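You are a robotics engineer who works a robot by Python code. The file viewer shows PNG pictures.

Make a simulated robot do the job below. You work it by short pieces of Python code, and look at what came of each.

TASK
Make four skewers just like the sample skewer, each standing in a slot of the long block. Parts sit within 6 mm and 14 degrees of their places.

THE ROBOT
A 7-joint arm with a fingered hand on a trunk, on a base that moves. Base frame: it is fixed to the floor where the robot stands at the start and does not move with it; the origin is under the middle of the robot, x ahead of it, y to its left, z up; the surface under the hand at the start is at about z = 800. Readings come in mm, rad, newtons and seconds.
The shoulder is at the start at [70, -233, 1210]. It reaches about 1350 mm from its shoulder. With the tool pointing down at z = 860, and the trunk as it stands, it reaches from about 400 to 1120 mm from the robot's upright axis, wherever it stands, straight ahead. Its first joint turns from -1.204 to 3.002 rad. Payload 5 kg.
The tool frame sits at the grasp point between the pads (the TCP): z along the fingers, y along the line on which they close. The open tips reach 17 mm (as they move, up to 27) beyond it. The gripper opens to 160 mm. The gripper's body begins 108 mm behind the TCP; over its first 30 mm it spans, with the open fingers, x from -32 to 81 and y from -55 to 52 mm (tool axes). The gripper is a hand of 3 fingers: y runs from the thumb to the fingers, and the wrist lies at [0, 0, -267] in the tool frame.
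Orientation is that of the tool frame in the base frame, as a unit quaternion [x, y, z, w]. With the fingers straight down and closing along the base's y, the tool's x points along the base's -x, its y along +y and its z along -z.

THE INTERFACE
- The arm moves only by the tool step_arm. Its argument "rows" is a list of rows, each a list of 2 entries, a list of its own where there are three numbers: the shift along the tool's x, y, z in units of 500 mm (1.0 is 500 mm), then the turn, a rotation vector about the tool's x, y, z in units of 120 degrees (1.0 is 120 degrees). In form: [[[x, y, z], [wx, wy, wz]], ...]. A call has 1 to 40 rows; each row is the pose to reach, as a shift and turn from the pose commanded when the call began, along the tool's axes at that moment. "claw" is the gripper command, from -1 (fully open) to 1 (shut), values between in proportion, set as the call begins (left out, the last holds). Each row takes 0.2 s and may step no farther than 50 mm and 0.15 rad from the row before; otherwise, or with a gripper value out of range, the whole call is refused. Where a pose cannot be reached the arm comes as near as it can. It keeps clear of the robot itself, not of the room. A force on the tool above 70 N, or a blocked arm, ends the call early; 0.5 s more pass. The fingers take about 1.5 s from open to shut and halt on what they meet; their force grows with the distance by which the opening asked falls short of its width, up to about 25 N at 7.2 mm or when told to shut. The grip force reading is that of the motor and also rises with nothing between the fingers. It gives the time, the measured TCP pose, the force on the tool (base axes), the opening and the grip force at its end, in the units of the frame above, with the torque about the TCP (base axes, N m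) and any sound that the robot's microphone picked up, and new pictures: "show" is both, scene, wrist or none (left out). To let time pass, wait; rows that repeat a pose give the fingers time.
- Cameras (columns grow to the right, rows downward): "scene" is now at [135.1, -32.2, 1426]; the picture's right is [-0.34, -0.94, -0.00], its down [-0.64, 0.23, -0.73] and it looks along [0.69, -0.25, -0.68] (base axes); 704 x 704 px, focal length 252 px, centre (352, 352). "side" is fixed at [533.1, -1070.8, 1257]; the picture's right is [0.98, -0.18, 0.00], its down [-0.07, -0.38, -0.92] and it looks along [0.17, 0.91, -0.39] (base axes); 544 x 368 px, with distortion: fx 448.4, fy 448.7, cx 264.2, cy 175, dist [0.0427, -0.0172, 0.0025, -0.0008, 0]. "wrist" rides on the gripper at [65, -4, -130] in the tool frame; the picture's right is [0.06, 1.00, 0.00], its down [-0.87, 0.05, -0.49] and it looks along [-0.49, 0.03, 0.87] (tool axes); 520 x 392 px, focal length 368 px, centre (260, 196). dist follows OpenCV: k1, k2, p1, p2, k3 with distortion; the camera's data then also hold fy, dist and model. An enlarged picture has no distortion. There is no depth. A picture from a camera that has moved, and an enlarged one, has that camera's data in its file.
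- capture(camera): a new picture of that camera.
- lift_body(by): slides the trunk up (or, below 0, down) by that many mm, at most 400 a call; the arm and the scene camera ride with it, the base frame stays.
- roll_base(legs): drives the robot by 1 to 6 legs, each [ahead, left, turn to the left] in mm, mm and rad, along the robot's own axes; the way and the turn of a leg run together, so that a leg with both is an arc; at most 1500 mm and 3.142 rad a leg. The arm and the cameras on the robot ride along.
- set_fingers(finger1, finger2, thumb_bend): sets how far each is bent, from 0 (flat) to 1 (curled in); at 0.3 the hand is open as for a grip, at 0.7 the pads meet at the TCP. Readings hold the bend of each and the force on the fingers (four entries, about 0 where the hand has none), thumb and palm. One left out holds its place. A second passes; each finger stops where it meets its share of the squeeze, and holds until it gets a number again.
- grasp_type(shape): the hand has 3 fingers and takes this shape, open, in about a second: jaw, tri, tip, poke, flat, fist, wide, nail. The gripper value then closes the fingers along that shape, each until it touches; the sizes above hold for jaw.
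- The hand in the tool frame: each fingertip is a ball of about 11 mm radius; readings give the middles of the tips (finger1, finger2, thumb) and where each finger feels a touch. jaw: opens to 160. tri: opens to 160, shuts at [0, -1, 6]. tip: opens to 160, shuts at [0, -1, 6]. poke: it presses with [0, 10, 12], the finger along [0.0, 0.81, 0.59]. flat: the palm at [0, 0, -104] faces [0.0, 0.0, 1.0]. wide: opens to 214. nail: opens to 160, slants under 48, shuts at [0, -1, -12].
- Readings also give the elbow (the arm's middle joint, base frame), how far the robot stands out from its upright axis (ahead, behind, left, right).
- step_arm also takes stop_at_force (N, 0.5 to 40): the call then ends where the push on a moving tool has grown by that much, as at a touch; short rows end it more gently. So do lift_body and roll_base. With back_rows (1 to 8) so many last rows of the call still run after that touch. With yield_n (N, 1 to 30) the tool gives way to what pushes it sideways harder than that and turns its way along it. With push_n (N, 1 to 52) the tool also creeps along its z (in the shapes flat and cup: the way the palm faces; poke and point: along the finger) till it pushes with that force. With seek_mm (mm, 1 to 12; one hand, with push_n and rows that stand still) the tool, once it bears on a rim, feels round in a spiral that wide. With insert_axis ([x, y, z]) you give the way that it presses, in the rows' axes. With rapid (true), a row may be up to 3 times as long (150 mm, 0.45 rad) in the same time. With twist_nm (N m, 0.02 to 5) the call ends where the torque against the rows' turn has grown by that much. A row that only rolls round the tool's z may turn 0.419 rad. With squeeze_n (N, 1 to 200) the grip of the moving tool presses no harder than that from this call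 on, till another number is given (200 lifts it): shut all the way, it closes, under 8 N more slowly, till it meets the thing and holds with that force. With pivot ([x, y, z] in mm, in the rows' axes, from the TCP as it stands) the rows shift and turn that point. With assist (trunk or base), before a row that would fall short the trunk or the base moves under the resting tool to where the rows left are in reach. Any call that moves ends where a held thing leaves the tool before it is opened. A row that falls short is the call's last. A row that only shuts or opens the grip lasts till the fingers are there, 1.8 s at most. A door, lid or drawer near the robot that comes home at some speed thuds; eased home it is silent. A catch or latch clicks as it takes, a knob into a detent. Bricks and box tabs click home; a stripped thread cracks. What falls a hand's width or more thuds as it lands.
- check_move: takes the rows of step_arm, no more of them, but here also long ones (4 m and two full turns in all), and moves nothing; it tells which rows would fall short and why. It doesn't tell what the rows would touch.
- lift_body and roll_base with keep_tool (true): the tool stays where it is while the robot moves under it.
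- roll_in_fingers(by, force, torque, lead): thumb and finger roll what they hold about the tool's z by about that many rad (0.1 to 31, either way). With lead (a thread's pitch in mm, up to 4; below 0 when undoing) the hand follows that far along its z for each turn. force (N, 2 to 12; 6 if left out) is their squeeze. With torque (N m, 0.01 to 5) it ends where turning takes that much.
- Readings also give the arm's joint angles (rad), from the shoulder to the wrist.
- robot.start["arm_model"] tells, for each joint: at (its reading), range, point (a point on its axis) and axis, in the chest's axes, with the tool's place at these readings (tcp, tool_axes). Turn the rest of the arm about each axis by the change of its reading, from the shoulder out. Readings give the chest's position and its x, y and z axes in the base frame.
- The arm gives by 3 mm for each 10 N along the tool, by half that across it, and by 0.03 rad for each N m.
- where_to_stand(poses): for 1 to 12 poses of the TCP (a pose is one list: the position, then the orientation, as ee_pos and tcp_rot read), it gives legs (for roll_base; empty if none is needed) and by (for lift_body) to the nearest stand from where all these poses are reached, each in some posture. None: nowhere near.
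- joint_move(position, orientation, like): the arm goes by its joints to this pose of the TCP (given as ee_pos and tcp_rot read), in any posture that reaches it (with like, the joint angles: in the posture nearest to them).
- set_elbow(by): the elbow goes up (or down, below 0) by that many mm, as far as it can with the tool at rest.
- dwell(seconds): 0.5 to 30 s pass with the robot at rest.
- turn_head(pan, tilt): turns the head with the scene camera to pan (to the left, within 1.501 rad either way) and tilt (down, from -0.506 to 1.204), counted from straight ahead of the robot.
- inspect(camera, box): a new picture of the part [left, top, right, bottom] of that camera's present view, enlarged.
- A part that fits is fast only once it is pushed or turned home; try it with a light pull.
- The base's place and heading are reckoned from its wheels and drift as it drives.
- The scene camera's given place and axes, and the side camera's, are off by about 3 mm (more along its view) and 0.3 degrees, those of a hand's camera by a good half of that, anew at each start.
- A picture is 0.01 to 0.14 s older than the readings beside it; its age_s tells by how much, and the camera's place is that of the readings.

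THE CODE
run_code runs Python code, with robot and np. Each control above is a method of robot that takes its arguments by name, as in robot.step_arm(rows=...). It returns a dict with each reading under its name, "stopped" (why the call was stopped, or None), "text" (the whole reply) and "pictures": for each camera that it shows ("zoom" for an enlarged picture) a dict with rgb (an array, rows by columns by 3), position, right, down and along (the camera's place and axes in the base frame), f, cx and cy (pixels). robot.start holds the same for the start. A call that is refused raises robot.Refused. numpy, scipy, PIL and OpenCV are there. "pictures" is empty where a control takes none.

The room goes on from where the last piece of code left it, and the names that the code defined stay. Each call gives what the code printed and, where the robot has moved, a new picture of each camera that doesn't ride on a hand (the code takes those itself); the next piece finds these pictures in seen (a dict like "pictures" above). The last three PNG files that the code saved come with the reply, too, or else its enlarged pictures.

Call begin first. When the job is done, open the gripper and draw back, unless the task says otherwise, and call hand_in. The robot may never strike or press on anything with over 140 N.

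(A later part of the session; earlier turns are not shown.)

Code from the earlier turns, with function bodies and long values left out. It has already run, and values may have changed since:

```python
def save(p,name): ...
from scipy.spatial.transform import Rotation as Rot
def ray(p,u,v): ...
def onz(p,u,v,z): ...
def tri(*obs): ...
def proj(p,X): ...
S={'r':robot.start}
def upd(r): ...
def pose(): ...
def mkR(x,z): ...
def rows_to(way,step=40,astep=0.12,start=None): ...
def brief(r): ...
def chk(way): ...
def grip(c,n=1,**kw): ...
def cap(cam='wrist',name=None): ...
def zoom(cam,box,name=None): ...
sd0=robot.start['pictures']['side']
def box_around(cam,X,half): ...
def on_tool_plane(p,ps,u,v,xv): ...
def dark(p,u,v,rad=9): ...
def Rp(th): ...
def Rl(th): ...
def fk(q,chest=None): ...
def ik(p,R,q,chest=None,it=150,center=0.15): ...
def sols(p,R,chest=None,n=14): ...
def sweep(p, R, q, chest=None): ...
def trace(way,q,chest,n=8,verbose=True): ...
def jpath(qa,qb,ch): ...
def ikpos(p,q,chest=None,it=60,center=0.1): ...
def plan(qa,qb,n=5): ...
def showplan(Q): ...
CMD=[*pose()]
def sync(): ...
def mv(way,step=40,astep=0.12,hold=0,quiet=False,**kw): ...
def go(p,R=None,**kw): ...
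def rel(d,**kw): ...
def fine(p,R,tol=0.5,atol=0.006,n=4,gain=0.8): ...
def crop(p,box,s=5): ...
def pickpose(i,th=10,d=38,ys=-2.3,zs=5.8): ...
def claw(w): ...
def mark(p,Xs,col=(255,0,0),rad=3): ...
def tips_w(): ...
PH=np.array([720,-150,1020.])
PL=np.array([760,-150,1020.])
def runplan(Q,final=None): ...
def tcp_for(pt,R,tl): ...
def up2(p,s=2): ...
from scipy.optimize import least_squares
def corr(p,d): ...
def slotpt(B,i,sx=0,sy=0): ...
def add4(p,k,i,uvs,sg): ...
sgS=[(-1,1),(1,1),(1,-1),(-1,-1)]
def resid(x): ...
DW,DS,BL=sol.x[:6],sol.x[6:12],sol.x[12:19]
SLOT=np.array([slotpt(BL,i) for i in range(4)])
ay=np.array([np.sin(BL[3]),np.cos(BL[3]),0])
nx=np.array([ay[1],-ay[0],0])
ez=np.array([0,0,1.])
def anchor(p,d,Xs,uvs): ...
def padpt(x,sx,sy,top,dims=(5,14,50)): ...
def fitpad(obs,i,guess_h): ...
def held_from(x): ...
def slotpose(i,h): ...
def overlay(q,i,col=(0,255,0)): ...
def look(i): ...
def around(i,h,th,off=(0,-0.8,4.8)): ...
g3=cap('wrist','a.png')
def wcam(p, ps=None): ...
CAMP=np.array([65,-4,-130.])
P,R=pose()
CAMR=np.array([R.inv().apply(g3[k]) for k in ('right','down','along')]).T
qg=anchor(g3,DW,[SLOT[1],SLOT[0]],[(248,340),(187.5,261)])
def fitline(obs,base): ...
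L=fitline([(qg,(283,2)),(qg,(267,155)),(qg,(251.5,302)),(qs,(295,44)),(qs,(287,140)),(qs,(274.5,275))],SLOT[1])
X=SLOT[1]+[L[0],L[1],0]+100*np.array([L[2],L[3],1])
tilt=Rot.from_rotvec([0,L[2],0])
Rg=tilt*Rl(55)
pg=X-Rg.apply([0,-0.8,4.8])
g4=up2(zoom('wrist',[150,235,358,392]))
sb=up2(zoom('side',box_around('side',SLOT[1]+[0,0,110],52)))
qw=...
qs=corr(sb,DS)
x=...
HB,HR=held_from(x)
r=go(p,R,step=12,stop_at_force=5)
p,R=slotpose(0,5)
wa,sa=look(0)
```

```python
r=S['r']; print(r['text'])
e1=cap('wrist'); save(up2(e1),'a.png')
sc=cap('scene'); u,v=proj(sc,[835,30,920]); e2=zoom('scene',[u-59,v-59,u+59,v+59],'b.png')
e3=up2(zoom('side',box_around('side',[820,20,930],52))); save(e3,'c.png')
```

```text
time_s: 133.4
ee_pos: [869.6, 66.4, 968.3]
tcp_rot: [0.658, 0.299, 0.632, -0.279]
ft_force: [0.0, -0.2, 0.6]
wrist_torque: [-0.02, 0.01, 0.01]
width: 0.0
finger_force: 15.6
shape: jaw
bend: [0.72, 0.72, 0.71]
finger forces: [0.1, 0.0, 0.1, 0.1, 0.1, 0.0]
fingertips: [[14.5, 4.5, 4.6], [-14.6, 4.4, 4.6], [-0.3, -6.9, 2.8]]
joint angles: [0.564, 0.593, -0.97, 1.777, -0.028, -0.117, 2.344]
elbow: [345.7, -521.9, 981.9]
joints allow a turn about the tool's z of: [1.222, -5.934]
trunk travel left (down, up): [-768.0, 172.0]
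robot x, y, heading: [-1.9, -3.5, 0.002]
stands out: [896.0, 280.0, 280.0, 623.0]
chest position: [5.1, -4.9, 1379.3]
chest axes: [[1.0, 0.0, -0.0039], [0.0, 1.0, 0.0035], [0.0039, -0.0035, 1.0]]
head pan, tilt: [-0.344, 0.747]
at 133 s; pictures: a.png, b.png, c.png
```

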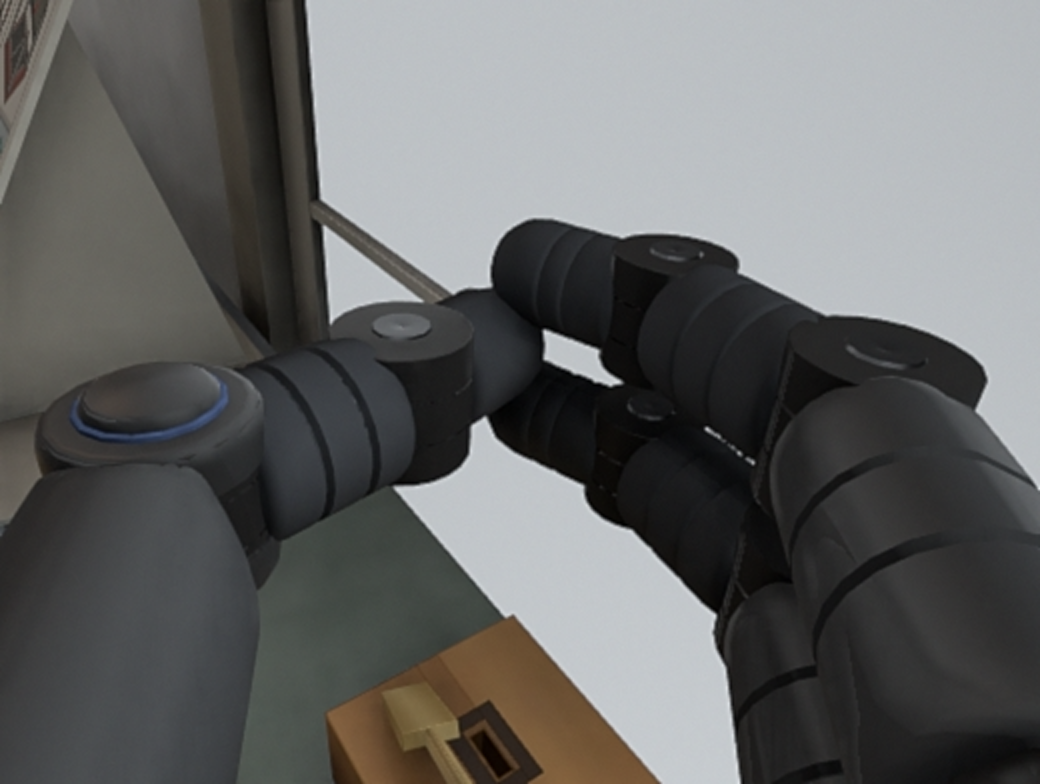

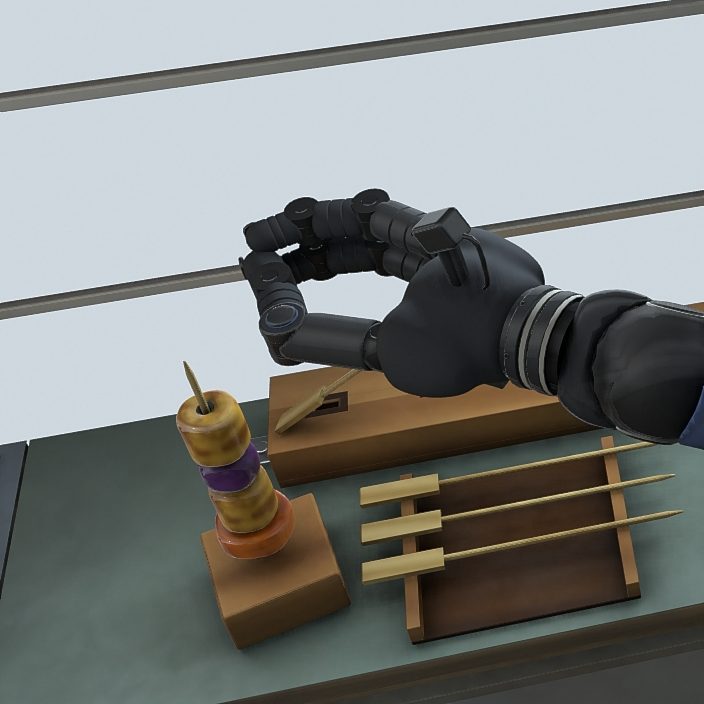

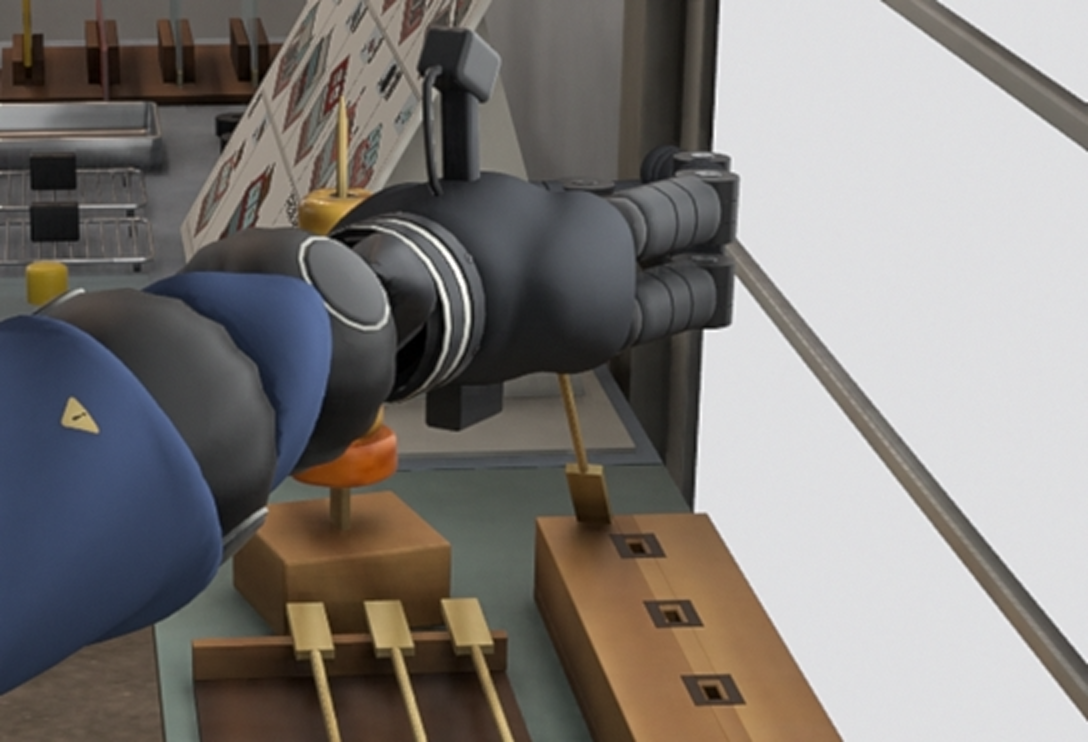

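```python
qw=anchor(wa,DW,[slotpt(BL,0,1,1),slotpt(BL,0,1,-1)],[(474,573),(610,753)])
qs=corr(sa,DS); qs3=corr(e3,DS)
def skpt(x,l): return x[:3]+Rot.from_rotvec(x[3:]).apply(l)
# local: x across the width, y thickness, z along the stick
obs=[(qw,(-7,2.5,50),(257,657)),(qw,(7,2.5,50),(393,622)),(qw,(7,-2.5,50),(399,665)),(qw,(-7,-2.5,50),(260,702)),(qw,(-7,2.5,0),(205,553)),(qw,(7,2.5,0),(316,530)),
     (qs,(-7,2.5,50),(426,349)),(qs,(7,2.5,50),(487,349)),(qs,(-7,-2.5,0),(443,446)),(qs,(7,-2.5,0),(503,449))]
def f(x):
    o=[]
    for q,l,uv in obs:
        X=skpt(x,l); o+=list((proj(q,X)-uv)/q['f']*np.linalg.norm(X-q['position']))
    for q,uv in [(qs,(423,200)),(qw,(397,783))]:
        c,d=ray(q,*uv); a=Rot.from_rotvec(x[3:]).apply([0,0,1]); n=np.cross(a,d); n/=np.linalg.norm(n); o.append((c-x[:3])@n)
    return np.array(o)
s=least_squares(f,np.r_[850,90,837,0.7,0,0],x_scale=[1,1,1,.02,.02,.02]); xs=s.x; print(s.fun)
a=Rot.from_rotvec(xs[3:]).apply([0,0,1]); print('butt',xs[:3],'dir',a,'elev',np.degrees(np.arcsin(a[2])))
P,R=pose()
for l in (0,50,100,120,140,160,180,200): print(l,skpt(xs,[0,0,l]),R.inv().apply(skpt(xs,[0,0,l])-P))
print('block corners',[onz(qs3,*uv,835.5) for uv in [(537,517),(708,513)]], onz(qw,64,607,835.5),onz(qw,533,360,835.5))
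print('table back edge',onz(qw,232,42,800),onz(qw,513,369,800))
```

```text
[-0.7   0.04 -0.08 -0.24  0.13  0.81 -0.2   1.02 -0.31 -0.36  0.   -1.01  0.51 -1.26  0.32 -0.38  0.42  0.71 -0.04  0.92  0.33  0.11]
butt [859.22  95.09 836.66] dir [-0.29 -0.68  0.67] elev 42.03495785932748
0 [859.22  95.09 836.66] [-130.55  -28.26   20.42]
50 [844.54  60.98 870.14] [-98.83 -16.15 -16.28]
100 [829.87  26.87 903.62] [-67.1   -4.05 -52.98]
120 [824.    13.22 917.01] [-54.41   0.79 -67.66]
140 [818.12  -0.42 930.4 ] [-41.72   5.63 -82.34]
160 [812.25 -14.07 943.8 ] [-29.03  10.48 -97.02]
180 [806.38 -27.71 957.19] [ -16.34   15.32 -111.7 ]
200 [800.51 -41.36 970.58] [  -3.64   20.16 -126.38]
block corners [array([837.63, 104.18, 835.5 ]), array([907.19,  97.92, 835.5 ])] [837.53 104.78 835.5 ] [906.19  98.76 835.5 ]
table back edge [932.73 218.24 800.  ] [924.2  121.42 800.  ]
at 133 s; pictures: none, as the robot has not moved
```

```python
u,v=proj(sc,[845,45,890]); e4=zoom('scene',[u-30,v-30,u+30,v+30]); save(e4,'a.png')
e5=up2(zoom('wrist',[160,300,282,392])); save(e5,'b.png')
print([proj(e4,slotpt(BL,0,*s)) for s in sgS], proj(e4,[837.5,104.5,835.5]),proj(e4,[906.7,98.3,835.5]))
```

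```text
[array([282.32, 458.64]), array([282.48, 419.45]), array([366.33, 404.16]), array([367.24, 442.96])] [210.3  530.12] [213.46 376.82]
at 133 s; pictures: a.png, b.png
```

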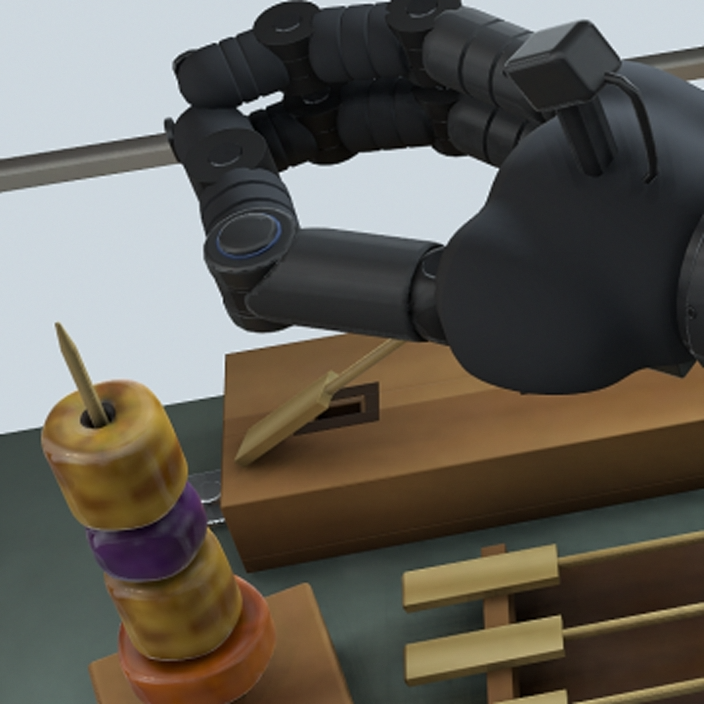

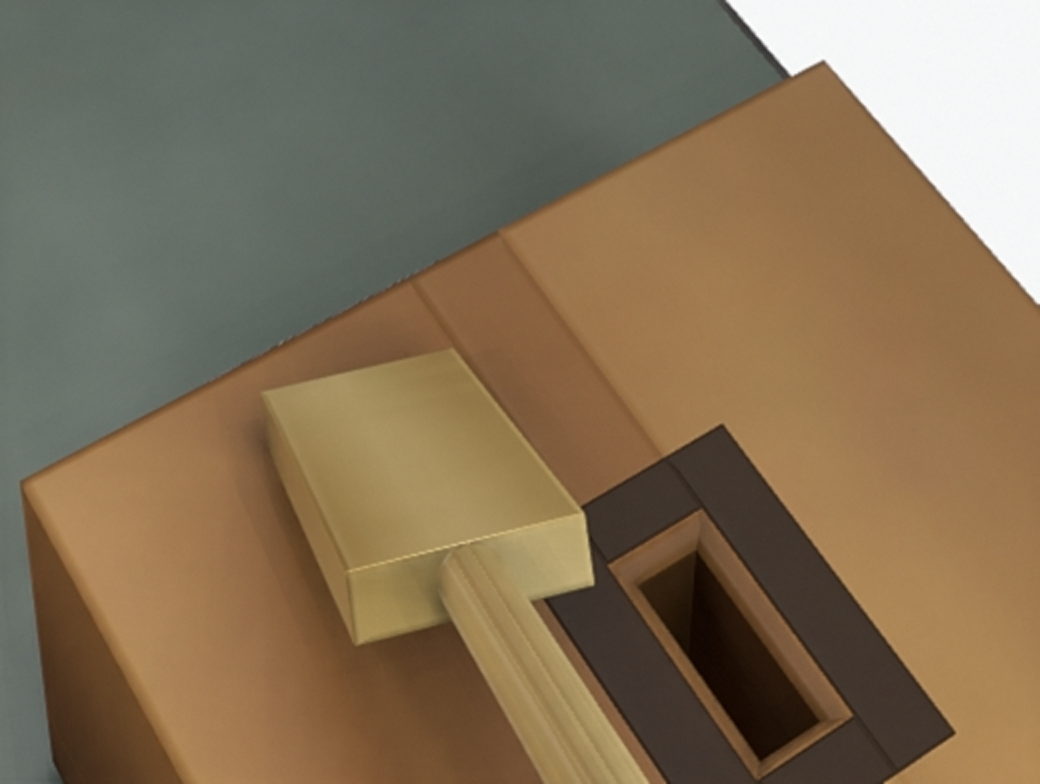

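```python
Bt=xs[:3].copy(); el0=np.arcsin(a[2]); h0=np.array([a[0],a[1],0]); h0/=np.linalg.norm(h0); Lc=190
C0=Bt+a*Lc; Pc0,Rc0=CMD[0].copy(),CMD[1]
def arc(el,daz,dr=0):
    Rz=Rot.from_rotvec([0,0,np.radians(daz)]); el=np.radians(el)
    C=Bt+(Lc+dr)*(Rz.apply(h0)*np.cos(el)+ez*np.sin(el))
    return C+Rz.apply(Pc0-C0),Rz*Rc0
way=[arc(42,4,0.3),arc(41,8,0.6),arc(39,12,1),arc(36,14,1.5)]
print([w_[0] for w_ in way]); chk(way+[arc(30,15,2),arc(24,15,3)])
r=mv(way,step=2.5,astep=0.015,stop_at_force=4)
def views(X=[850,20,880]):
    save(up2(zoom('side',box_around('side',X,45))),'a.png')
    sc=cap('scene'); u,v=proj(sc,X); zoom('scene',[u-50,v-50,u+50,v+50],'b.png')
    save(cap('wrist'),'c.png')
views()
```

```text
[array([870.49,  65.93, 967.37]), array([871.86,  64.45, 965.08]), array([873.07,  60.91, 960.24]), array([873.21,  55.01, 952.6 ])]
every row is in reach
fingertips at the last pose, as now bent (base frame): [[876.0, 36.0, 932.0], [875.0, 34.0, 902.0], [865.0, 39.0, 917.0]]
t 137.6 pos [873.8, 55.1, 951.9] F [-0.3, -0.4, 0.2] w 0.0 gf 15.4
at 138 s; pictures: scene, side, a.png, b.png, c.png
```

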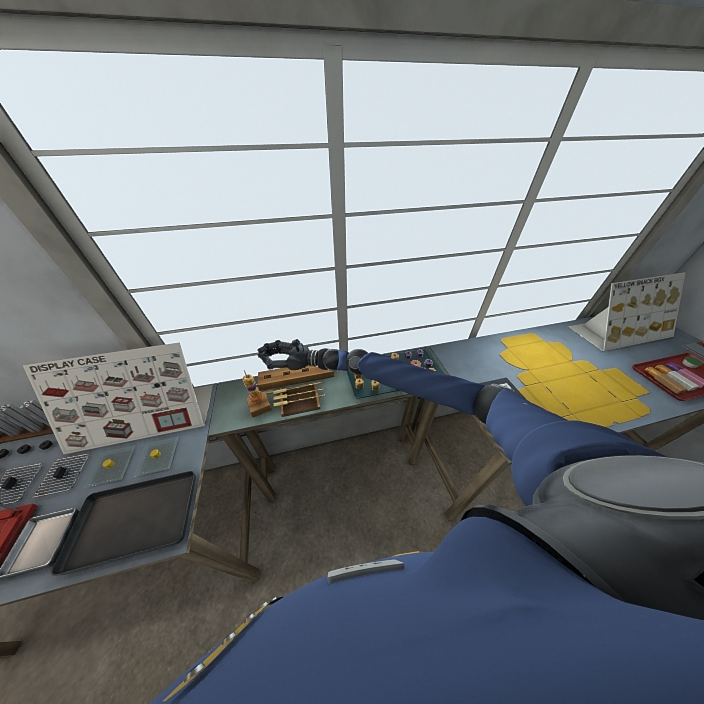

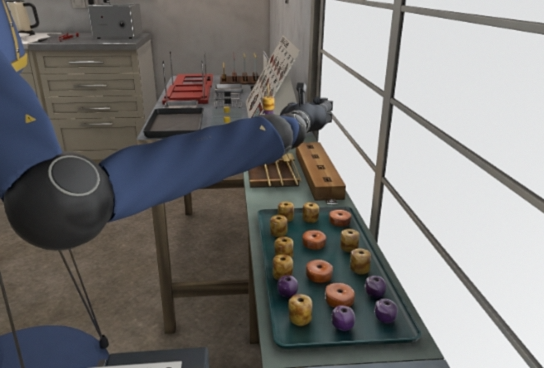

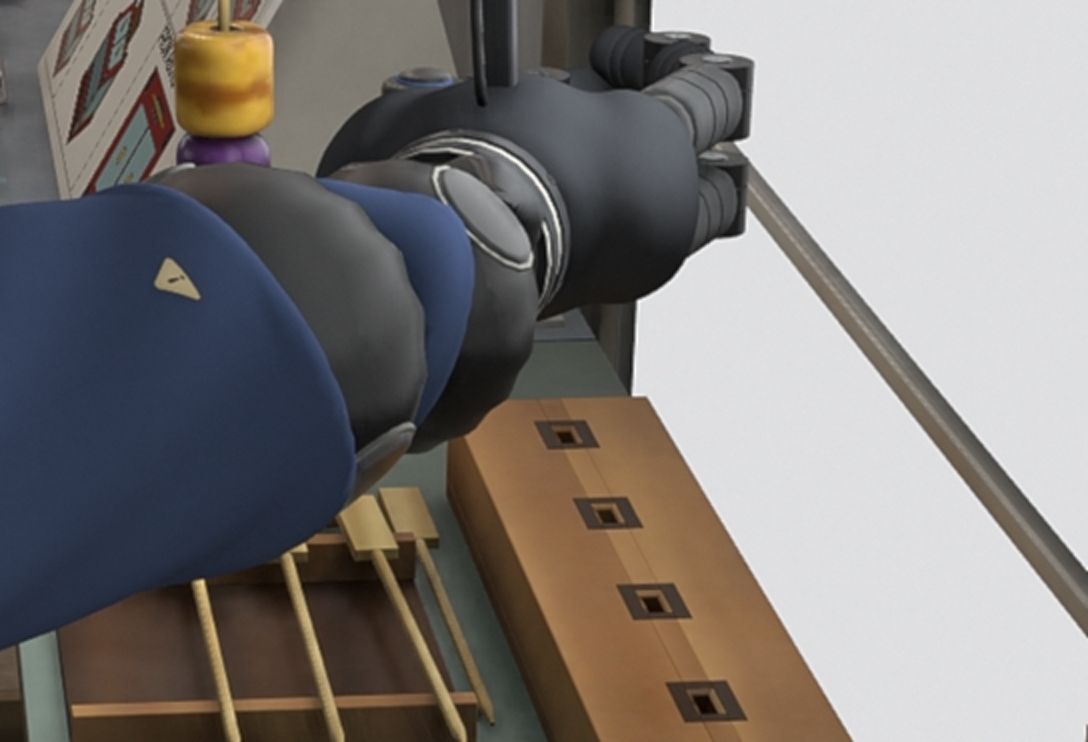

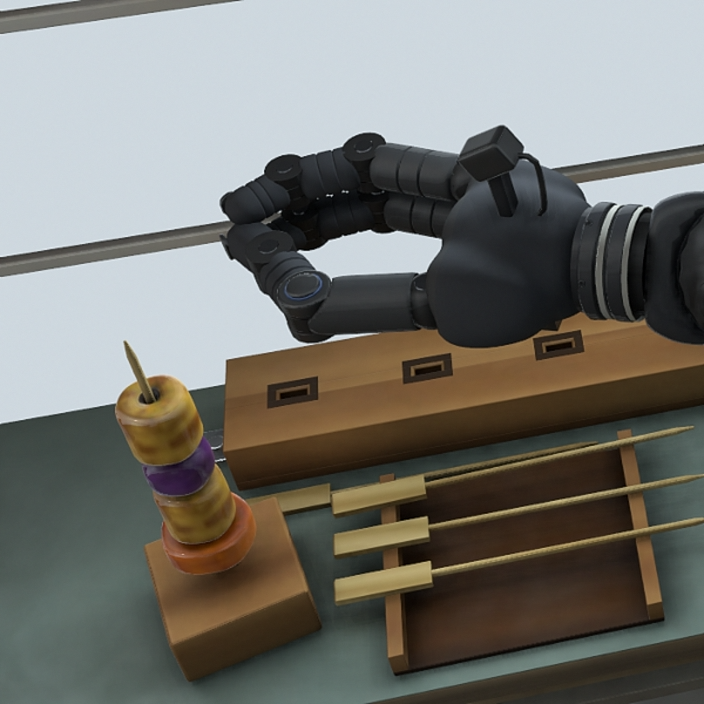

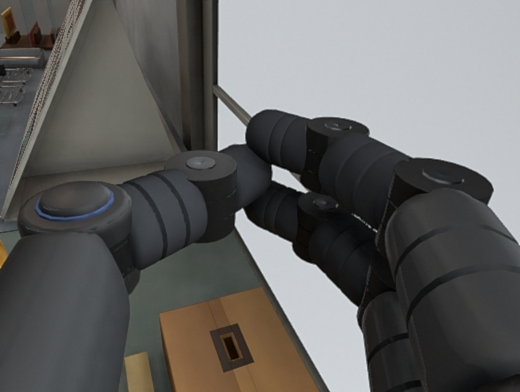

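```python
r=mv([(CMD[0]+[0,-40,50],None),([800,-120,1020],Rl(40)),(PL,Rl(10))],step=30)
def to_high(R=None,p=PH):
    R=R or Rp(10)
    qa=np.array(S['r']['joint angles']); qb,e,_=ik(p,R,[1.925,0.586,-2.056,2.033,-1.183,-0.04,-0.075],center=0.1)
    Q=plan(qa,qb); return runplan(Q,(np.array(p,float),R))
def to_low(R=None,p=PL):
    R=R or Rl(10)
    qa=np.array(S['r']['joint angles']); qb,e,_=ik(p,R,[0.166,0.606,-0.834,2.194,0.817,-0.557,1.744],center=0.0)
    Q=plan(qa,qb,n=4); return runplan(Q,(np.array(p,float),R))
print(r['joint angles'],r['elbow'])
to_high(Rp(0))
r=grip(claw(70),n=2)
r=go([812,-40,930],Rp(0)); f1=wcam(cap('wrist')); save(up2(f1),'a.png')
```

```text
t 140.9 pos [759.2, -149.3, 1019.4] F [0.2, 0.6, 0.3] w 0.0 gf 15.2   
[0.15, 0.597, -0.812, 2.192, 0.794, -0.55, 1.752] [166.5, -523.1, 909.9]
t 143.3 pos [750.0, -148.7, 1024.5] F [-0.4, 0.1, 0.1] w 0.0 gf 14.9   
   dq [ 0.01  0.   -0.01  0.02  0.02 -0.02 -0.02] [217.0, -690.9, 1083.7]
t 145.4 pos [743.4, -151.0, 1023.7] F [0.0, -0.6, -1.1] w 0.0 gf 14.9   
   dq [-0.04 -0.    0.07  0.02 -0.03 -0.01 -0.01] [248.1, -737.4, 1201.1]
t 148.1 pos [735.6, -150.5, 1020.1] F [-0.4, -0.3, -0.3] w 0.0 gf 14.2   
   dq [ 0.05  0.01 -0.04  0.02  0.01 -0.02  0.01] [317.9, -730.1, 1294.4]
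t 150.1 pos [730.8, -152.6, 1019.6] F [0.3, 0.6, 0.1] w 0.0 gf 15.8   
   dq [-0.04  0.    0.06  0.01 -0.04 -0.02 -0.01] [414.3, -676.7, 1368.8]
t 152.5 pos [721.2, -150.2, 1019.6] F [-0.1, 0.4, -1.4] w 0.0 gf 15.2   
   dq [ 0.01  0.    0.01  0.02 -0.01 -0.    0.02] [540.4, -512.6, 1519.8]
t 153.9 pos [721.3, -150.1, 1019.3] F [-0.4, -0.7, -0.3] w 69.6 gf 0.2   
t 155.5 pos [809.9, -38.8, 930.3] F [1.1, -0.1, -0.4] w 69.7 gf 0.1
at 156 s; pictures: scene, side, a.png
```

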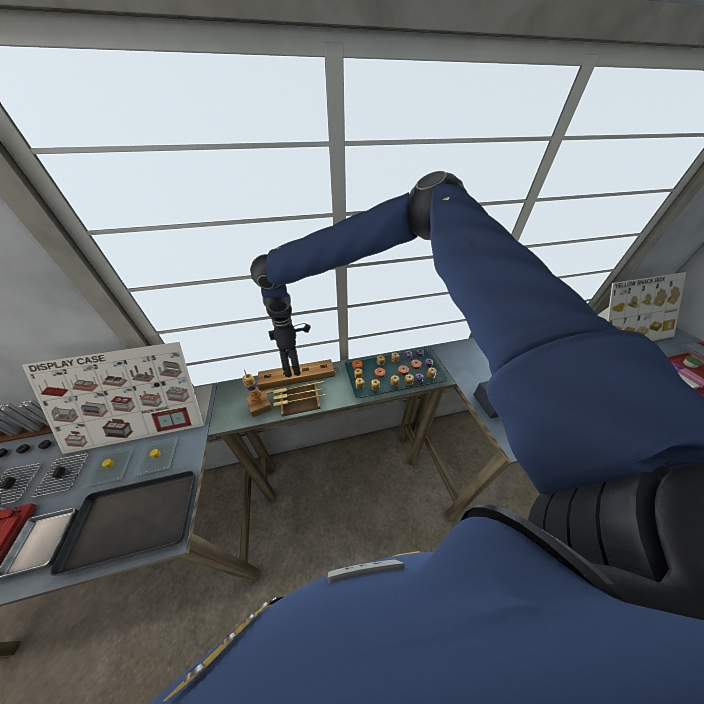

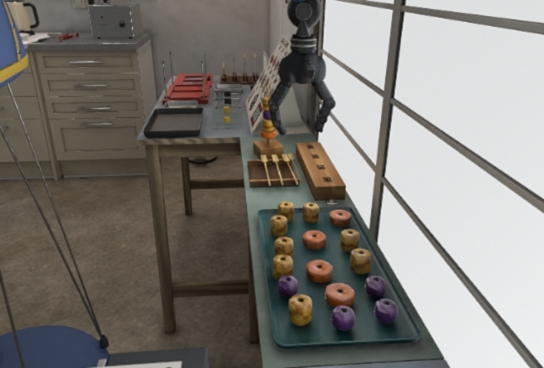

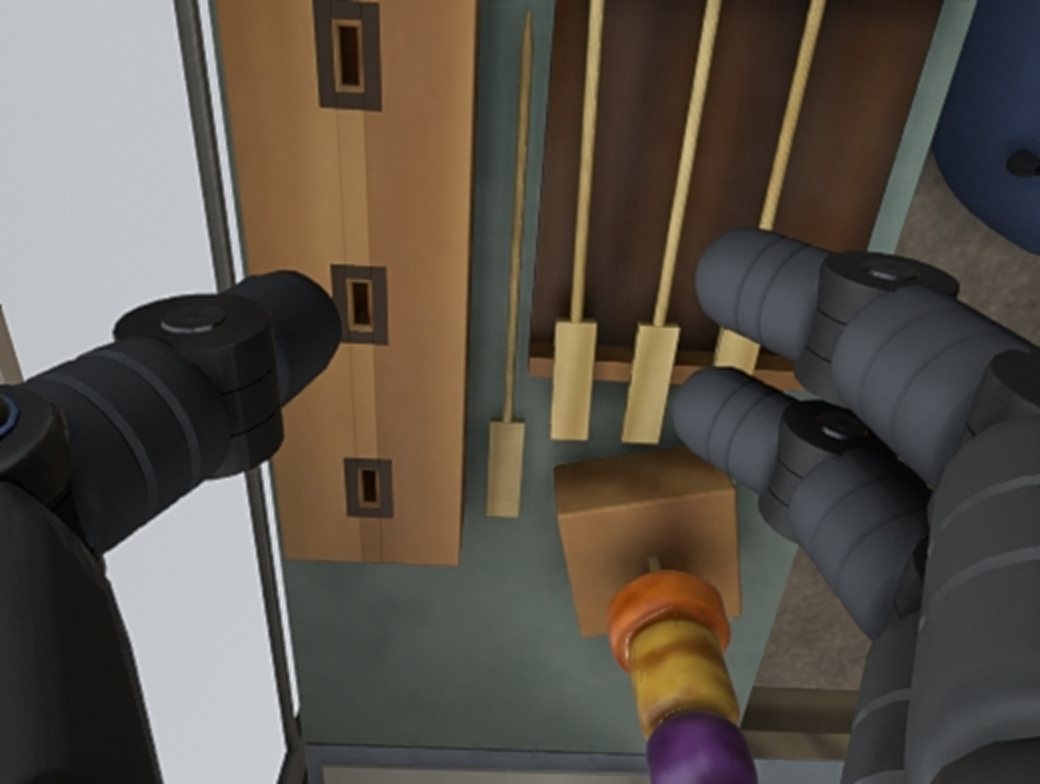

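```python
F1=up2(f1)
q=anchor(F1,DW,[SLOT[2],SLOT[1],SLOT[0]],[(349,56),(359,304),(369,487)]); print(q['cx'],q['cy'])
def na(X): d=np.array(X)-SLOT[0]; return np.array([d@nx,d@ay,X[2]]).round(1)
def W(n,a_,z): X=SLOT[0]+n*nx+a_*ay; X[2]=z; return X
for nm,uv,z in [('tip',(529,11),802.3),('sh',(489,422),805),('sh',(524,423),805),('butt',(487,516),805),('butt',(519,517),805),
 ('blk corner',(458,565),835.5),('blk far',(284,558),835.5),('blk edge',(473,10),835.5),('rack edge',(555,5),803),('rail',(530,377),817),('rail',(530,358),817),
 ('stand top',(558,514),835.5),('stand top',(735,487),835.5),('stand top',(741,613),835.5),('stand top',(582,636),835.5),('stand foot',(555,466),800),('stand foot',(695,446),800),('table end',(305,745),800),('table end',(640,752),800),('board',(325,768),802),('sample base',(655,570),836)]:
    X=onz(q,*uv,z); print(nm,X,na(X))
for sh in ('poke',):
    pass
```

```text
522.6998943722393 391.1326526631769
tip [803.52 -92.55 802.3 ] [ -50.  -162.8  802.3]
sh [823.58  56.02 805.  ] [-43.9 -13.  805. ]
sh [809.31  56.97 805.  ] [-58.2 -13.3 805. ]
butt [826.99 104.83 805.  ] [-45.1  36.  805. ]
butt [812.89 105.87 805.  ] [-59.3  35.7 805. ]
blk corner [837.64 104.81 835.5 ] [-34.5  36.9 835.5]
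blk far [907.24  98.68 835.5 ] [ 35.3  37.3 835.5]
blk edge [819.09 -94.59 835.5 ] [ -34.3 -163.3  835.5]
rack edge [795.45 -94.   803.  ] [ -57.9 -165.   803. ]
rail [806.36  29.12 817.  ] [-58.6 -41.4 817. ]
rail [806.16  21.11 817.  ] [-58.  -49.3 817. ]
stand top [796.98  79.88 835.5 ] [-72.7   8.3 835.5]
stand top [729.68  69.1  835.5 ] [-138.7   -8.7  835.5]
stand top [719.54 136.   835.5 ] [-155.    56.9  835.5]
stand top [786.93 147.49 835.5 ] [-89.   74.7 835.5]
stand foot [796.6   82.44 800.  ] [-73.3  10.8 800. ]
stand foot [737.    74.02 800.  ] [-131.8   -3.1  800. ]
table end [937.55 268.16 800.  ] [ 49.7 208.9 800. ]
table end [750.03 281.44 800.  ] [-138.3  204.6  800. ]
board [928.85 286.32 802.  ] [ 39.3 226.2 802. ]
sample base [757.68 109.8  836.  ] [-114.6   34.4  836. ]
at 156 s; pictures: none, as the robot has not moved
```

```python
r=go([740,-330,1020],Rp(0))
r=upd(robot.grasp_type(shape='poke')); print(r['fingertips'],r['bend'])
p,_=pose(); zp=up2(zoom('side',box_around('side',p+[0,0,70],70))); save(zp,'a.png'); psp=pose()
sc=cap('scene'); u,v=proj(sc,p+[0,0,70]); zoom('scene',[u-59,v-59,u+59,v+59],'b.png')
save(cap('wrist'),'c.png')
```

```text
t 157.6 pos [741.7, -330.8, 1019.9] F [0.0, 0.1, 0.1] w 69.7 gf 0.0   
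[[14.1, 24.0, -18.6], [-14.9, 24.6, -18.7], [0.1, 31.5, -16.0]] [0.7, 0.7, 1.0]
at 159 s; pictures: scene, side, a.png, b.png, c.png
```

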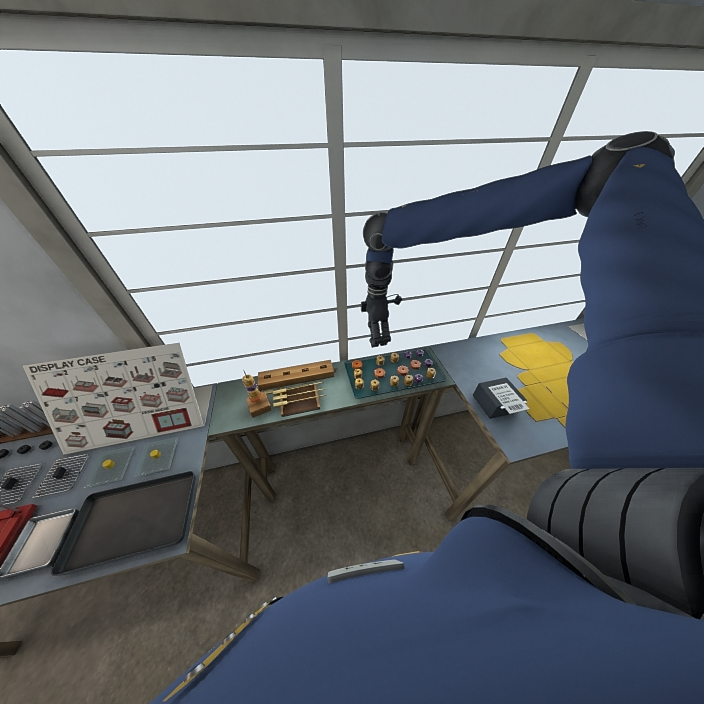

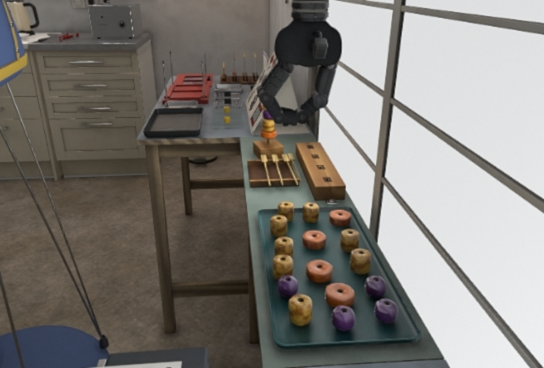

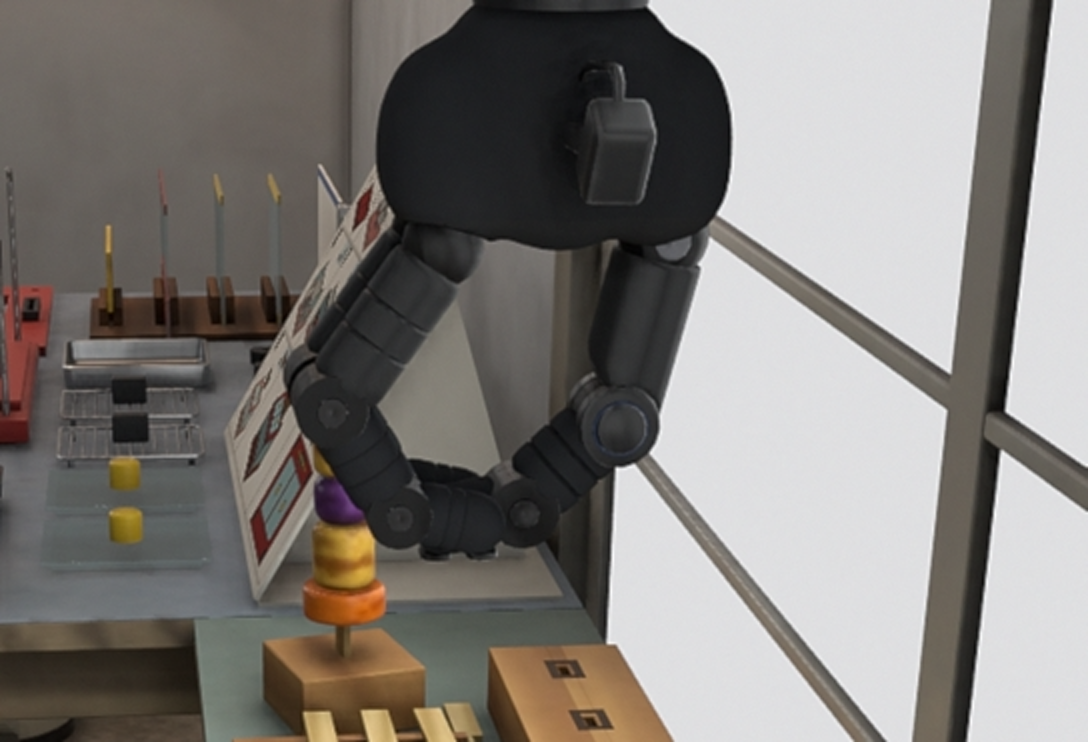

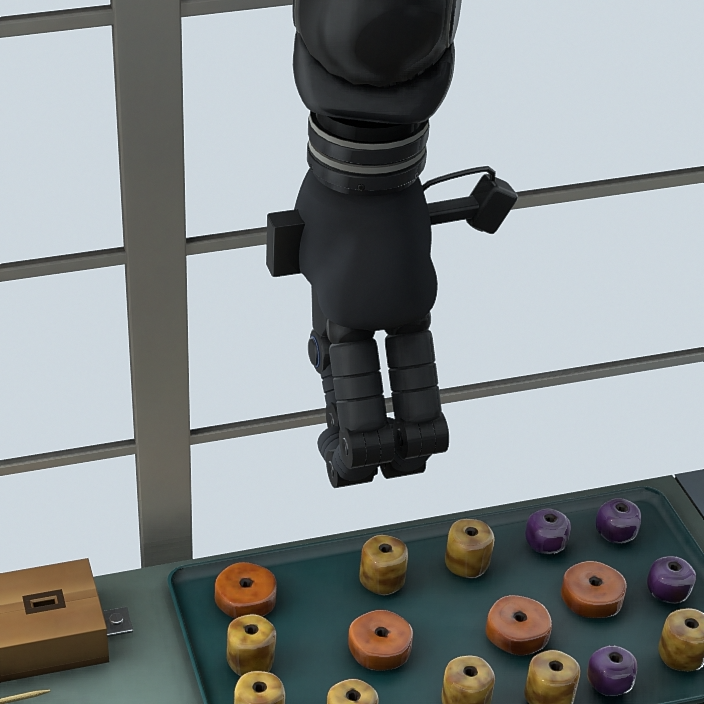

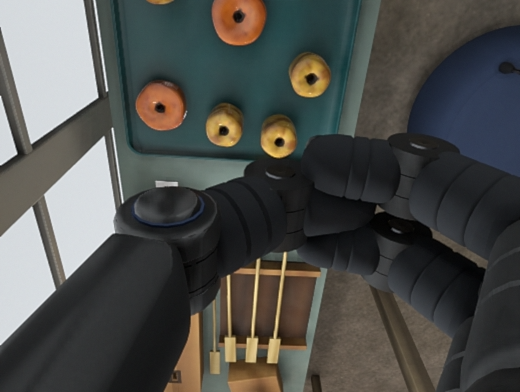

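```python
r=upd(robot.grasp_type(shape='jaw'))
r=upd(robot.set_fingers(finger1=0.88,finger2=0.88,thumb_bend=0.33)); r=upd(robot.dwell(seconds=1)); print(r['fingertips'],r['bend'])
p,_=pose(); zp=up2(zoom('side',box_around('side',p+[20,0,60],70))); save(zp,'a.png'); psp=pose()
sc=cap('scene')
for a_,b_ in [((179,344),(286,37)),((205,426),(247,133))]:
    X,e=tri((sc,*a_),(sd0,*b_)); print(X,na(X),e)
```

```text
[[15.5, 18.3, 9.7], [-14.5, 20.3, 10.7], [0.1, -93.1, 4.1]] [0.65, 0.64, 0.33]
[ 837.05  257.45 1110.5 ] [ -49.4  188.8 1110.5] [6.5, 6.5]
[728.23 283.58 824.76] [-160.2  204.7  824.8] [3.8, 3.8]
at 162 s; pictures: scene, side, a.png
```

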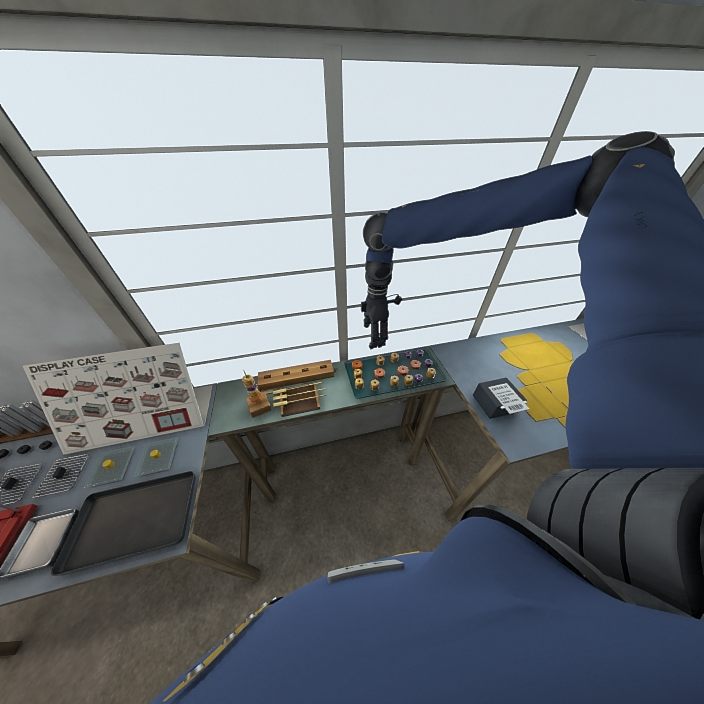

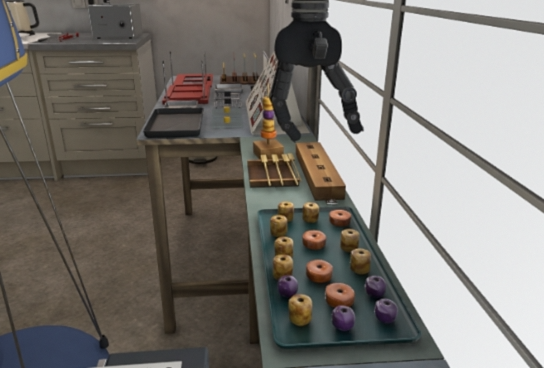

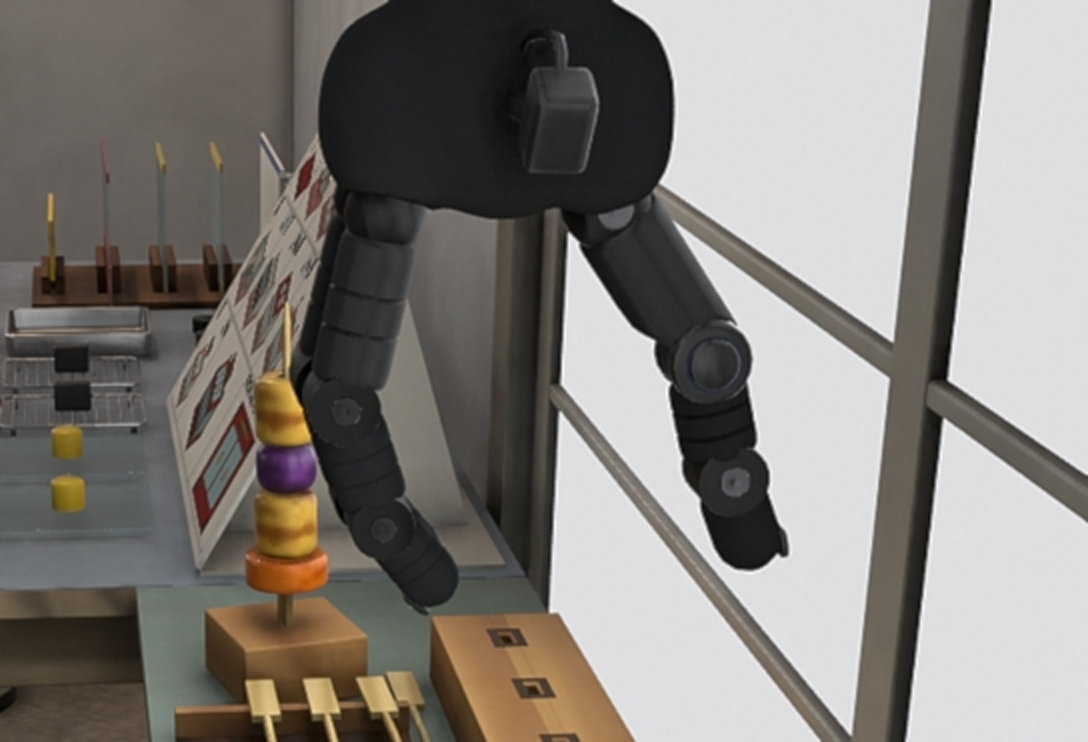

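```python
r=upd(robot.set_fingers(finger1=0.9,finger2=0.9,thumb_bend=0.37)); print(r['fingertips'],r['bend'])
r=upd(robot.dwell(seconds=1)); print(r['fingertips'],r['bend'],r['finger forces'])
p,_=pose(); zp=up2(zoom('side',box_around('side',p+[20,0,60],70))); save(zp,'a.png')
zb1=zoom('scene',[150,325,260,435],'b.png')
```

```text
[[15.2, -8.8, -4.0], [-15.0, -11.2, -5.1], [0.2, -83.4, 3.9]] [0.78, 0.79, 0.38]
[[15.6, -14.9, -13.4], [-14.7, -16.4, -14.0], [-0.7, -78.9, 5.2]] [0.82, 0.83, 0.36] [0.0, 0.0, 0.0, 0.1, 0.0, 0.0]
at 165 s; pictures: scene, side, a.png, b.png
```

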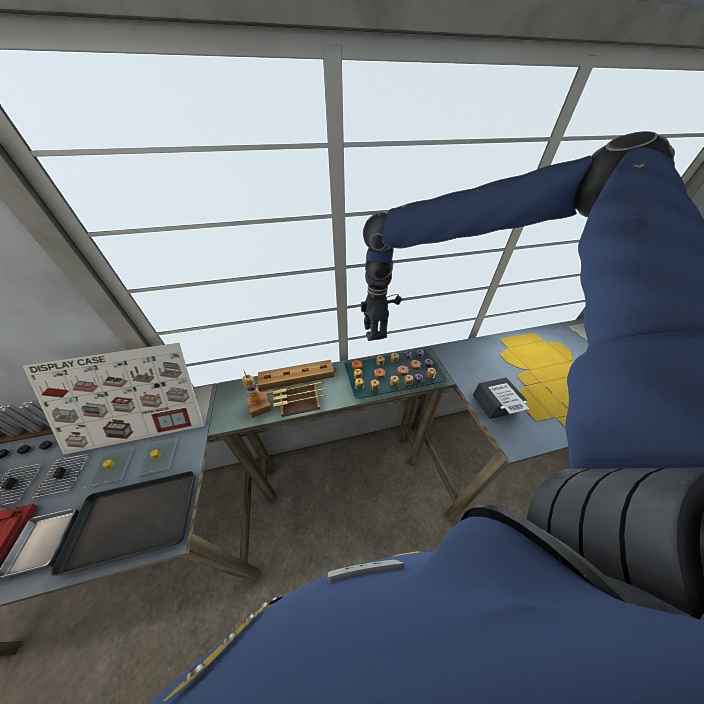

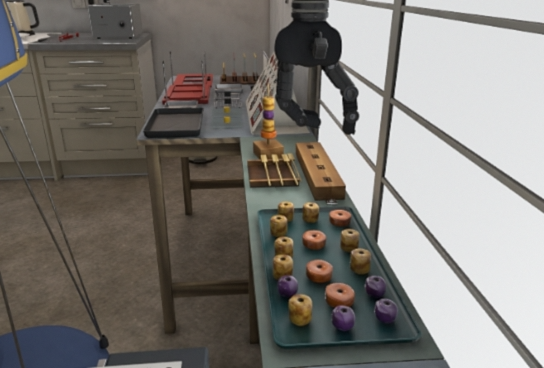

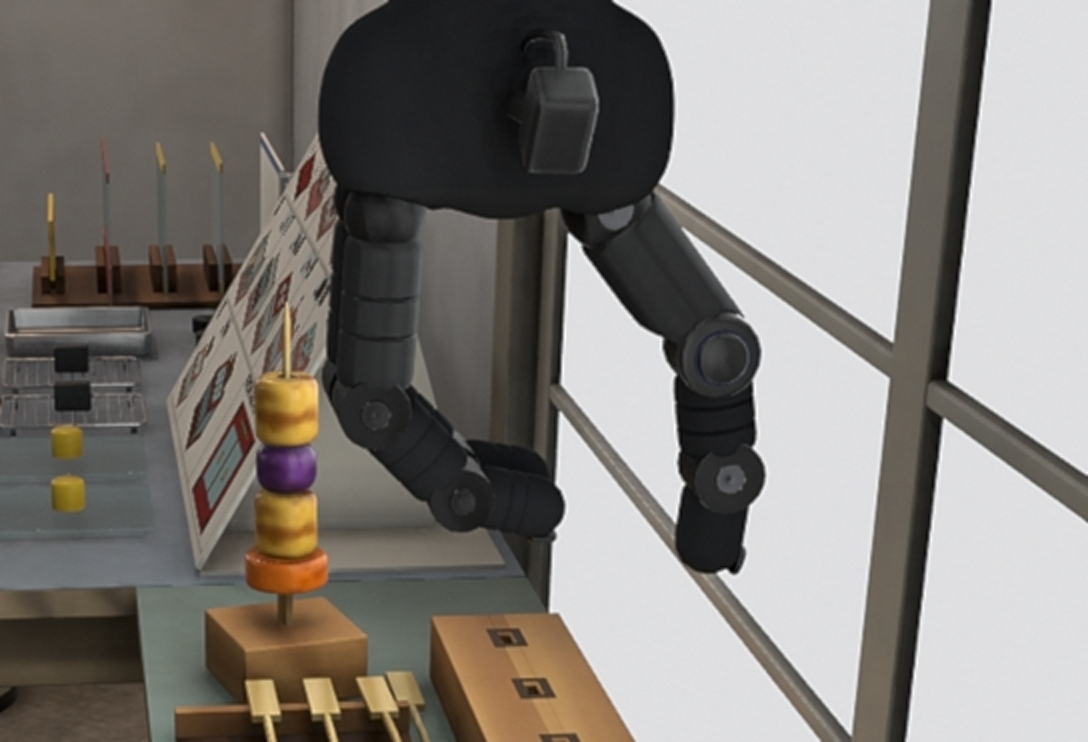

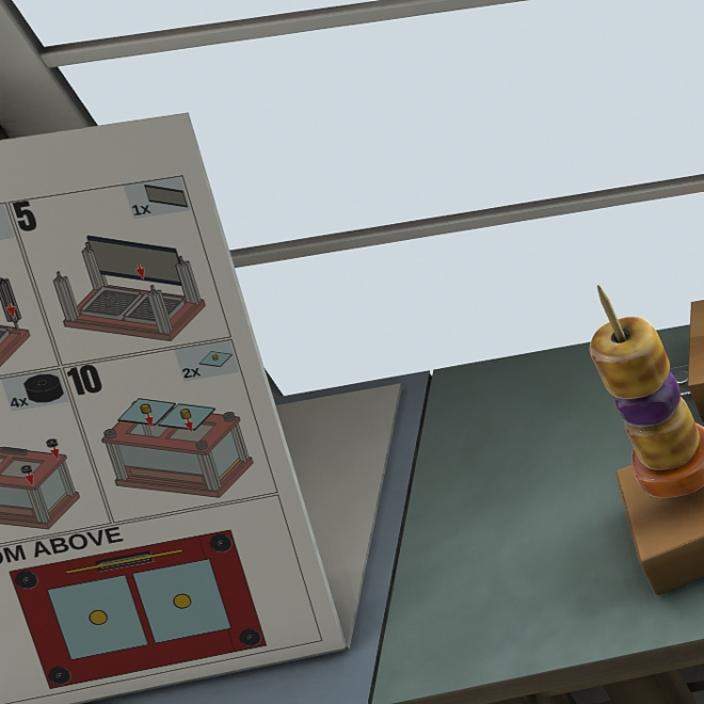

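```python
r=upd(robot.set_fingers(finger1=0.85,finger2=0.85,thumb_bend=0.29)); r=upd(robot.dwell(seconds=2)); print(r['fingertips'],r['bend'])
Rd=mkR(-nx,[0,0,-1])
th=np.array(r['fingertips'][2])
def thumb_at(n,a_,zc): return W(n,a_,zc)-Rd.apply(th)
p=thumb_at(-52,0,880); print(p)
chk([([760,-150,1050],Rd),([p[0],p[1],1050],Rd),(p,Rd),(thumb_at(-52,0,815),Rd),(thumb_at(-52,55,815),Rd)])
```

```text
[[14.7, -15.9, -20.2], [-14.9, -16.4, -20.5], [0.1, -93.9, 4.0]] [0.85, 0.85, 0.24]
[825.67 163.15 884.  ]
every row is in reach
fingertips at the last pose, as now bent (base frame): [[812.0, 204.0, 837.0], [842.0, 201.0, 838.0], [820.0, 125.0, 814.0]]
at 168 s; pictures: scene, side
```

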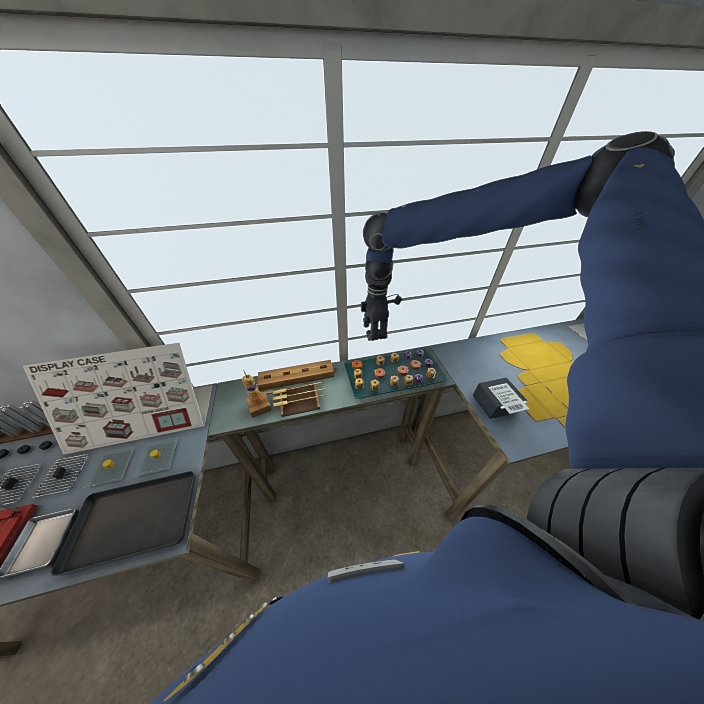

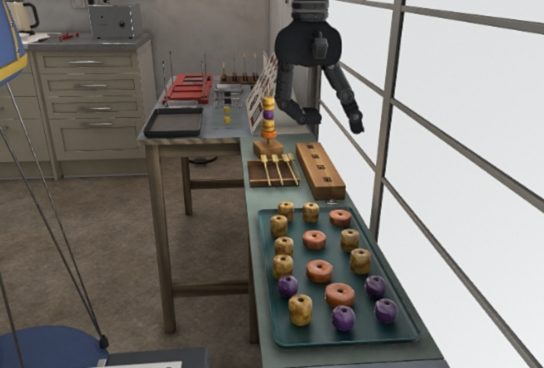

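```python
r=go([760,-150,1050],Rd); r=go([p[0],p[1],1050],Rd); print(r['elbow'],r['joint angles'])
r=go([p[0],p[1],950],Rd,step=20)
save(up2(cap('wrist')),'c.png')
save(up2(zoom('side',box_around('side',[810,120,950],60))),'a.png')
sc=cap('scene'); u,v=proj(sc,[800,150,950]); zoom('scene',[u-59,v-59,u+59,v+59],'b.png');
```

```text
t 171.2 pos [762.3, -151.3, 1048.9] F [-0.4, 0.1, -0.4] w 68.4 gf 0.1   
t 173.3 pos [823.9, 162.2, 1048.0] F [-0.4, 0.4, 0.2] w 68.4 gf 0.0   
[611.6, -197.2, 1525.0] [1.857, 0.003, -1.976, 1.346, -1.237, 0.363, 1.44]
t 174.8 pos [827.2, 164.2, 949.6] F [0.4, 0.3, 1.1] w 68.4 gf 0.1
at 175 s; pictures: scene, side, c.png, a.png, b.png
```

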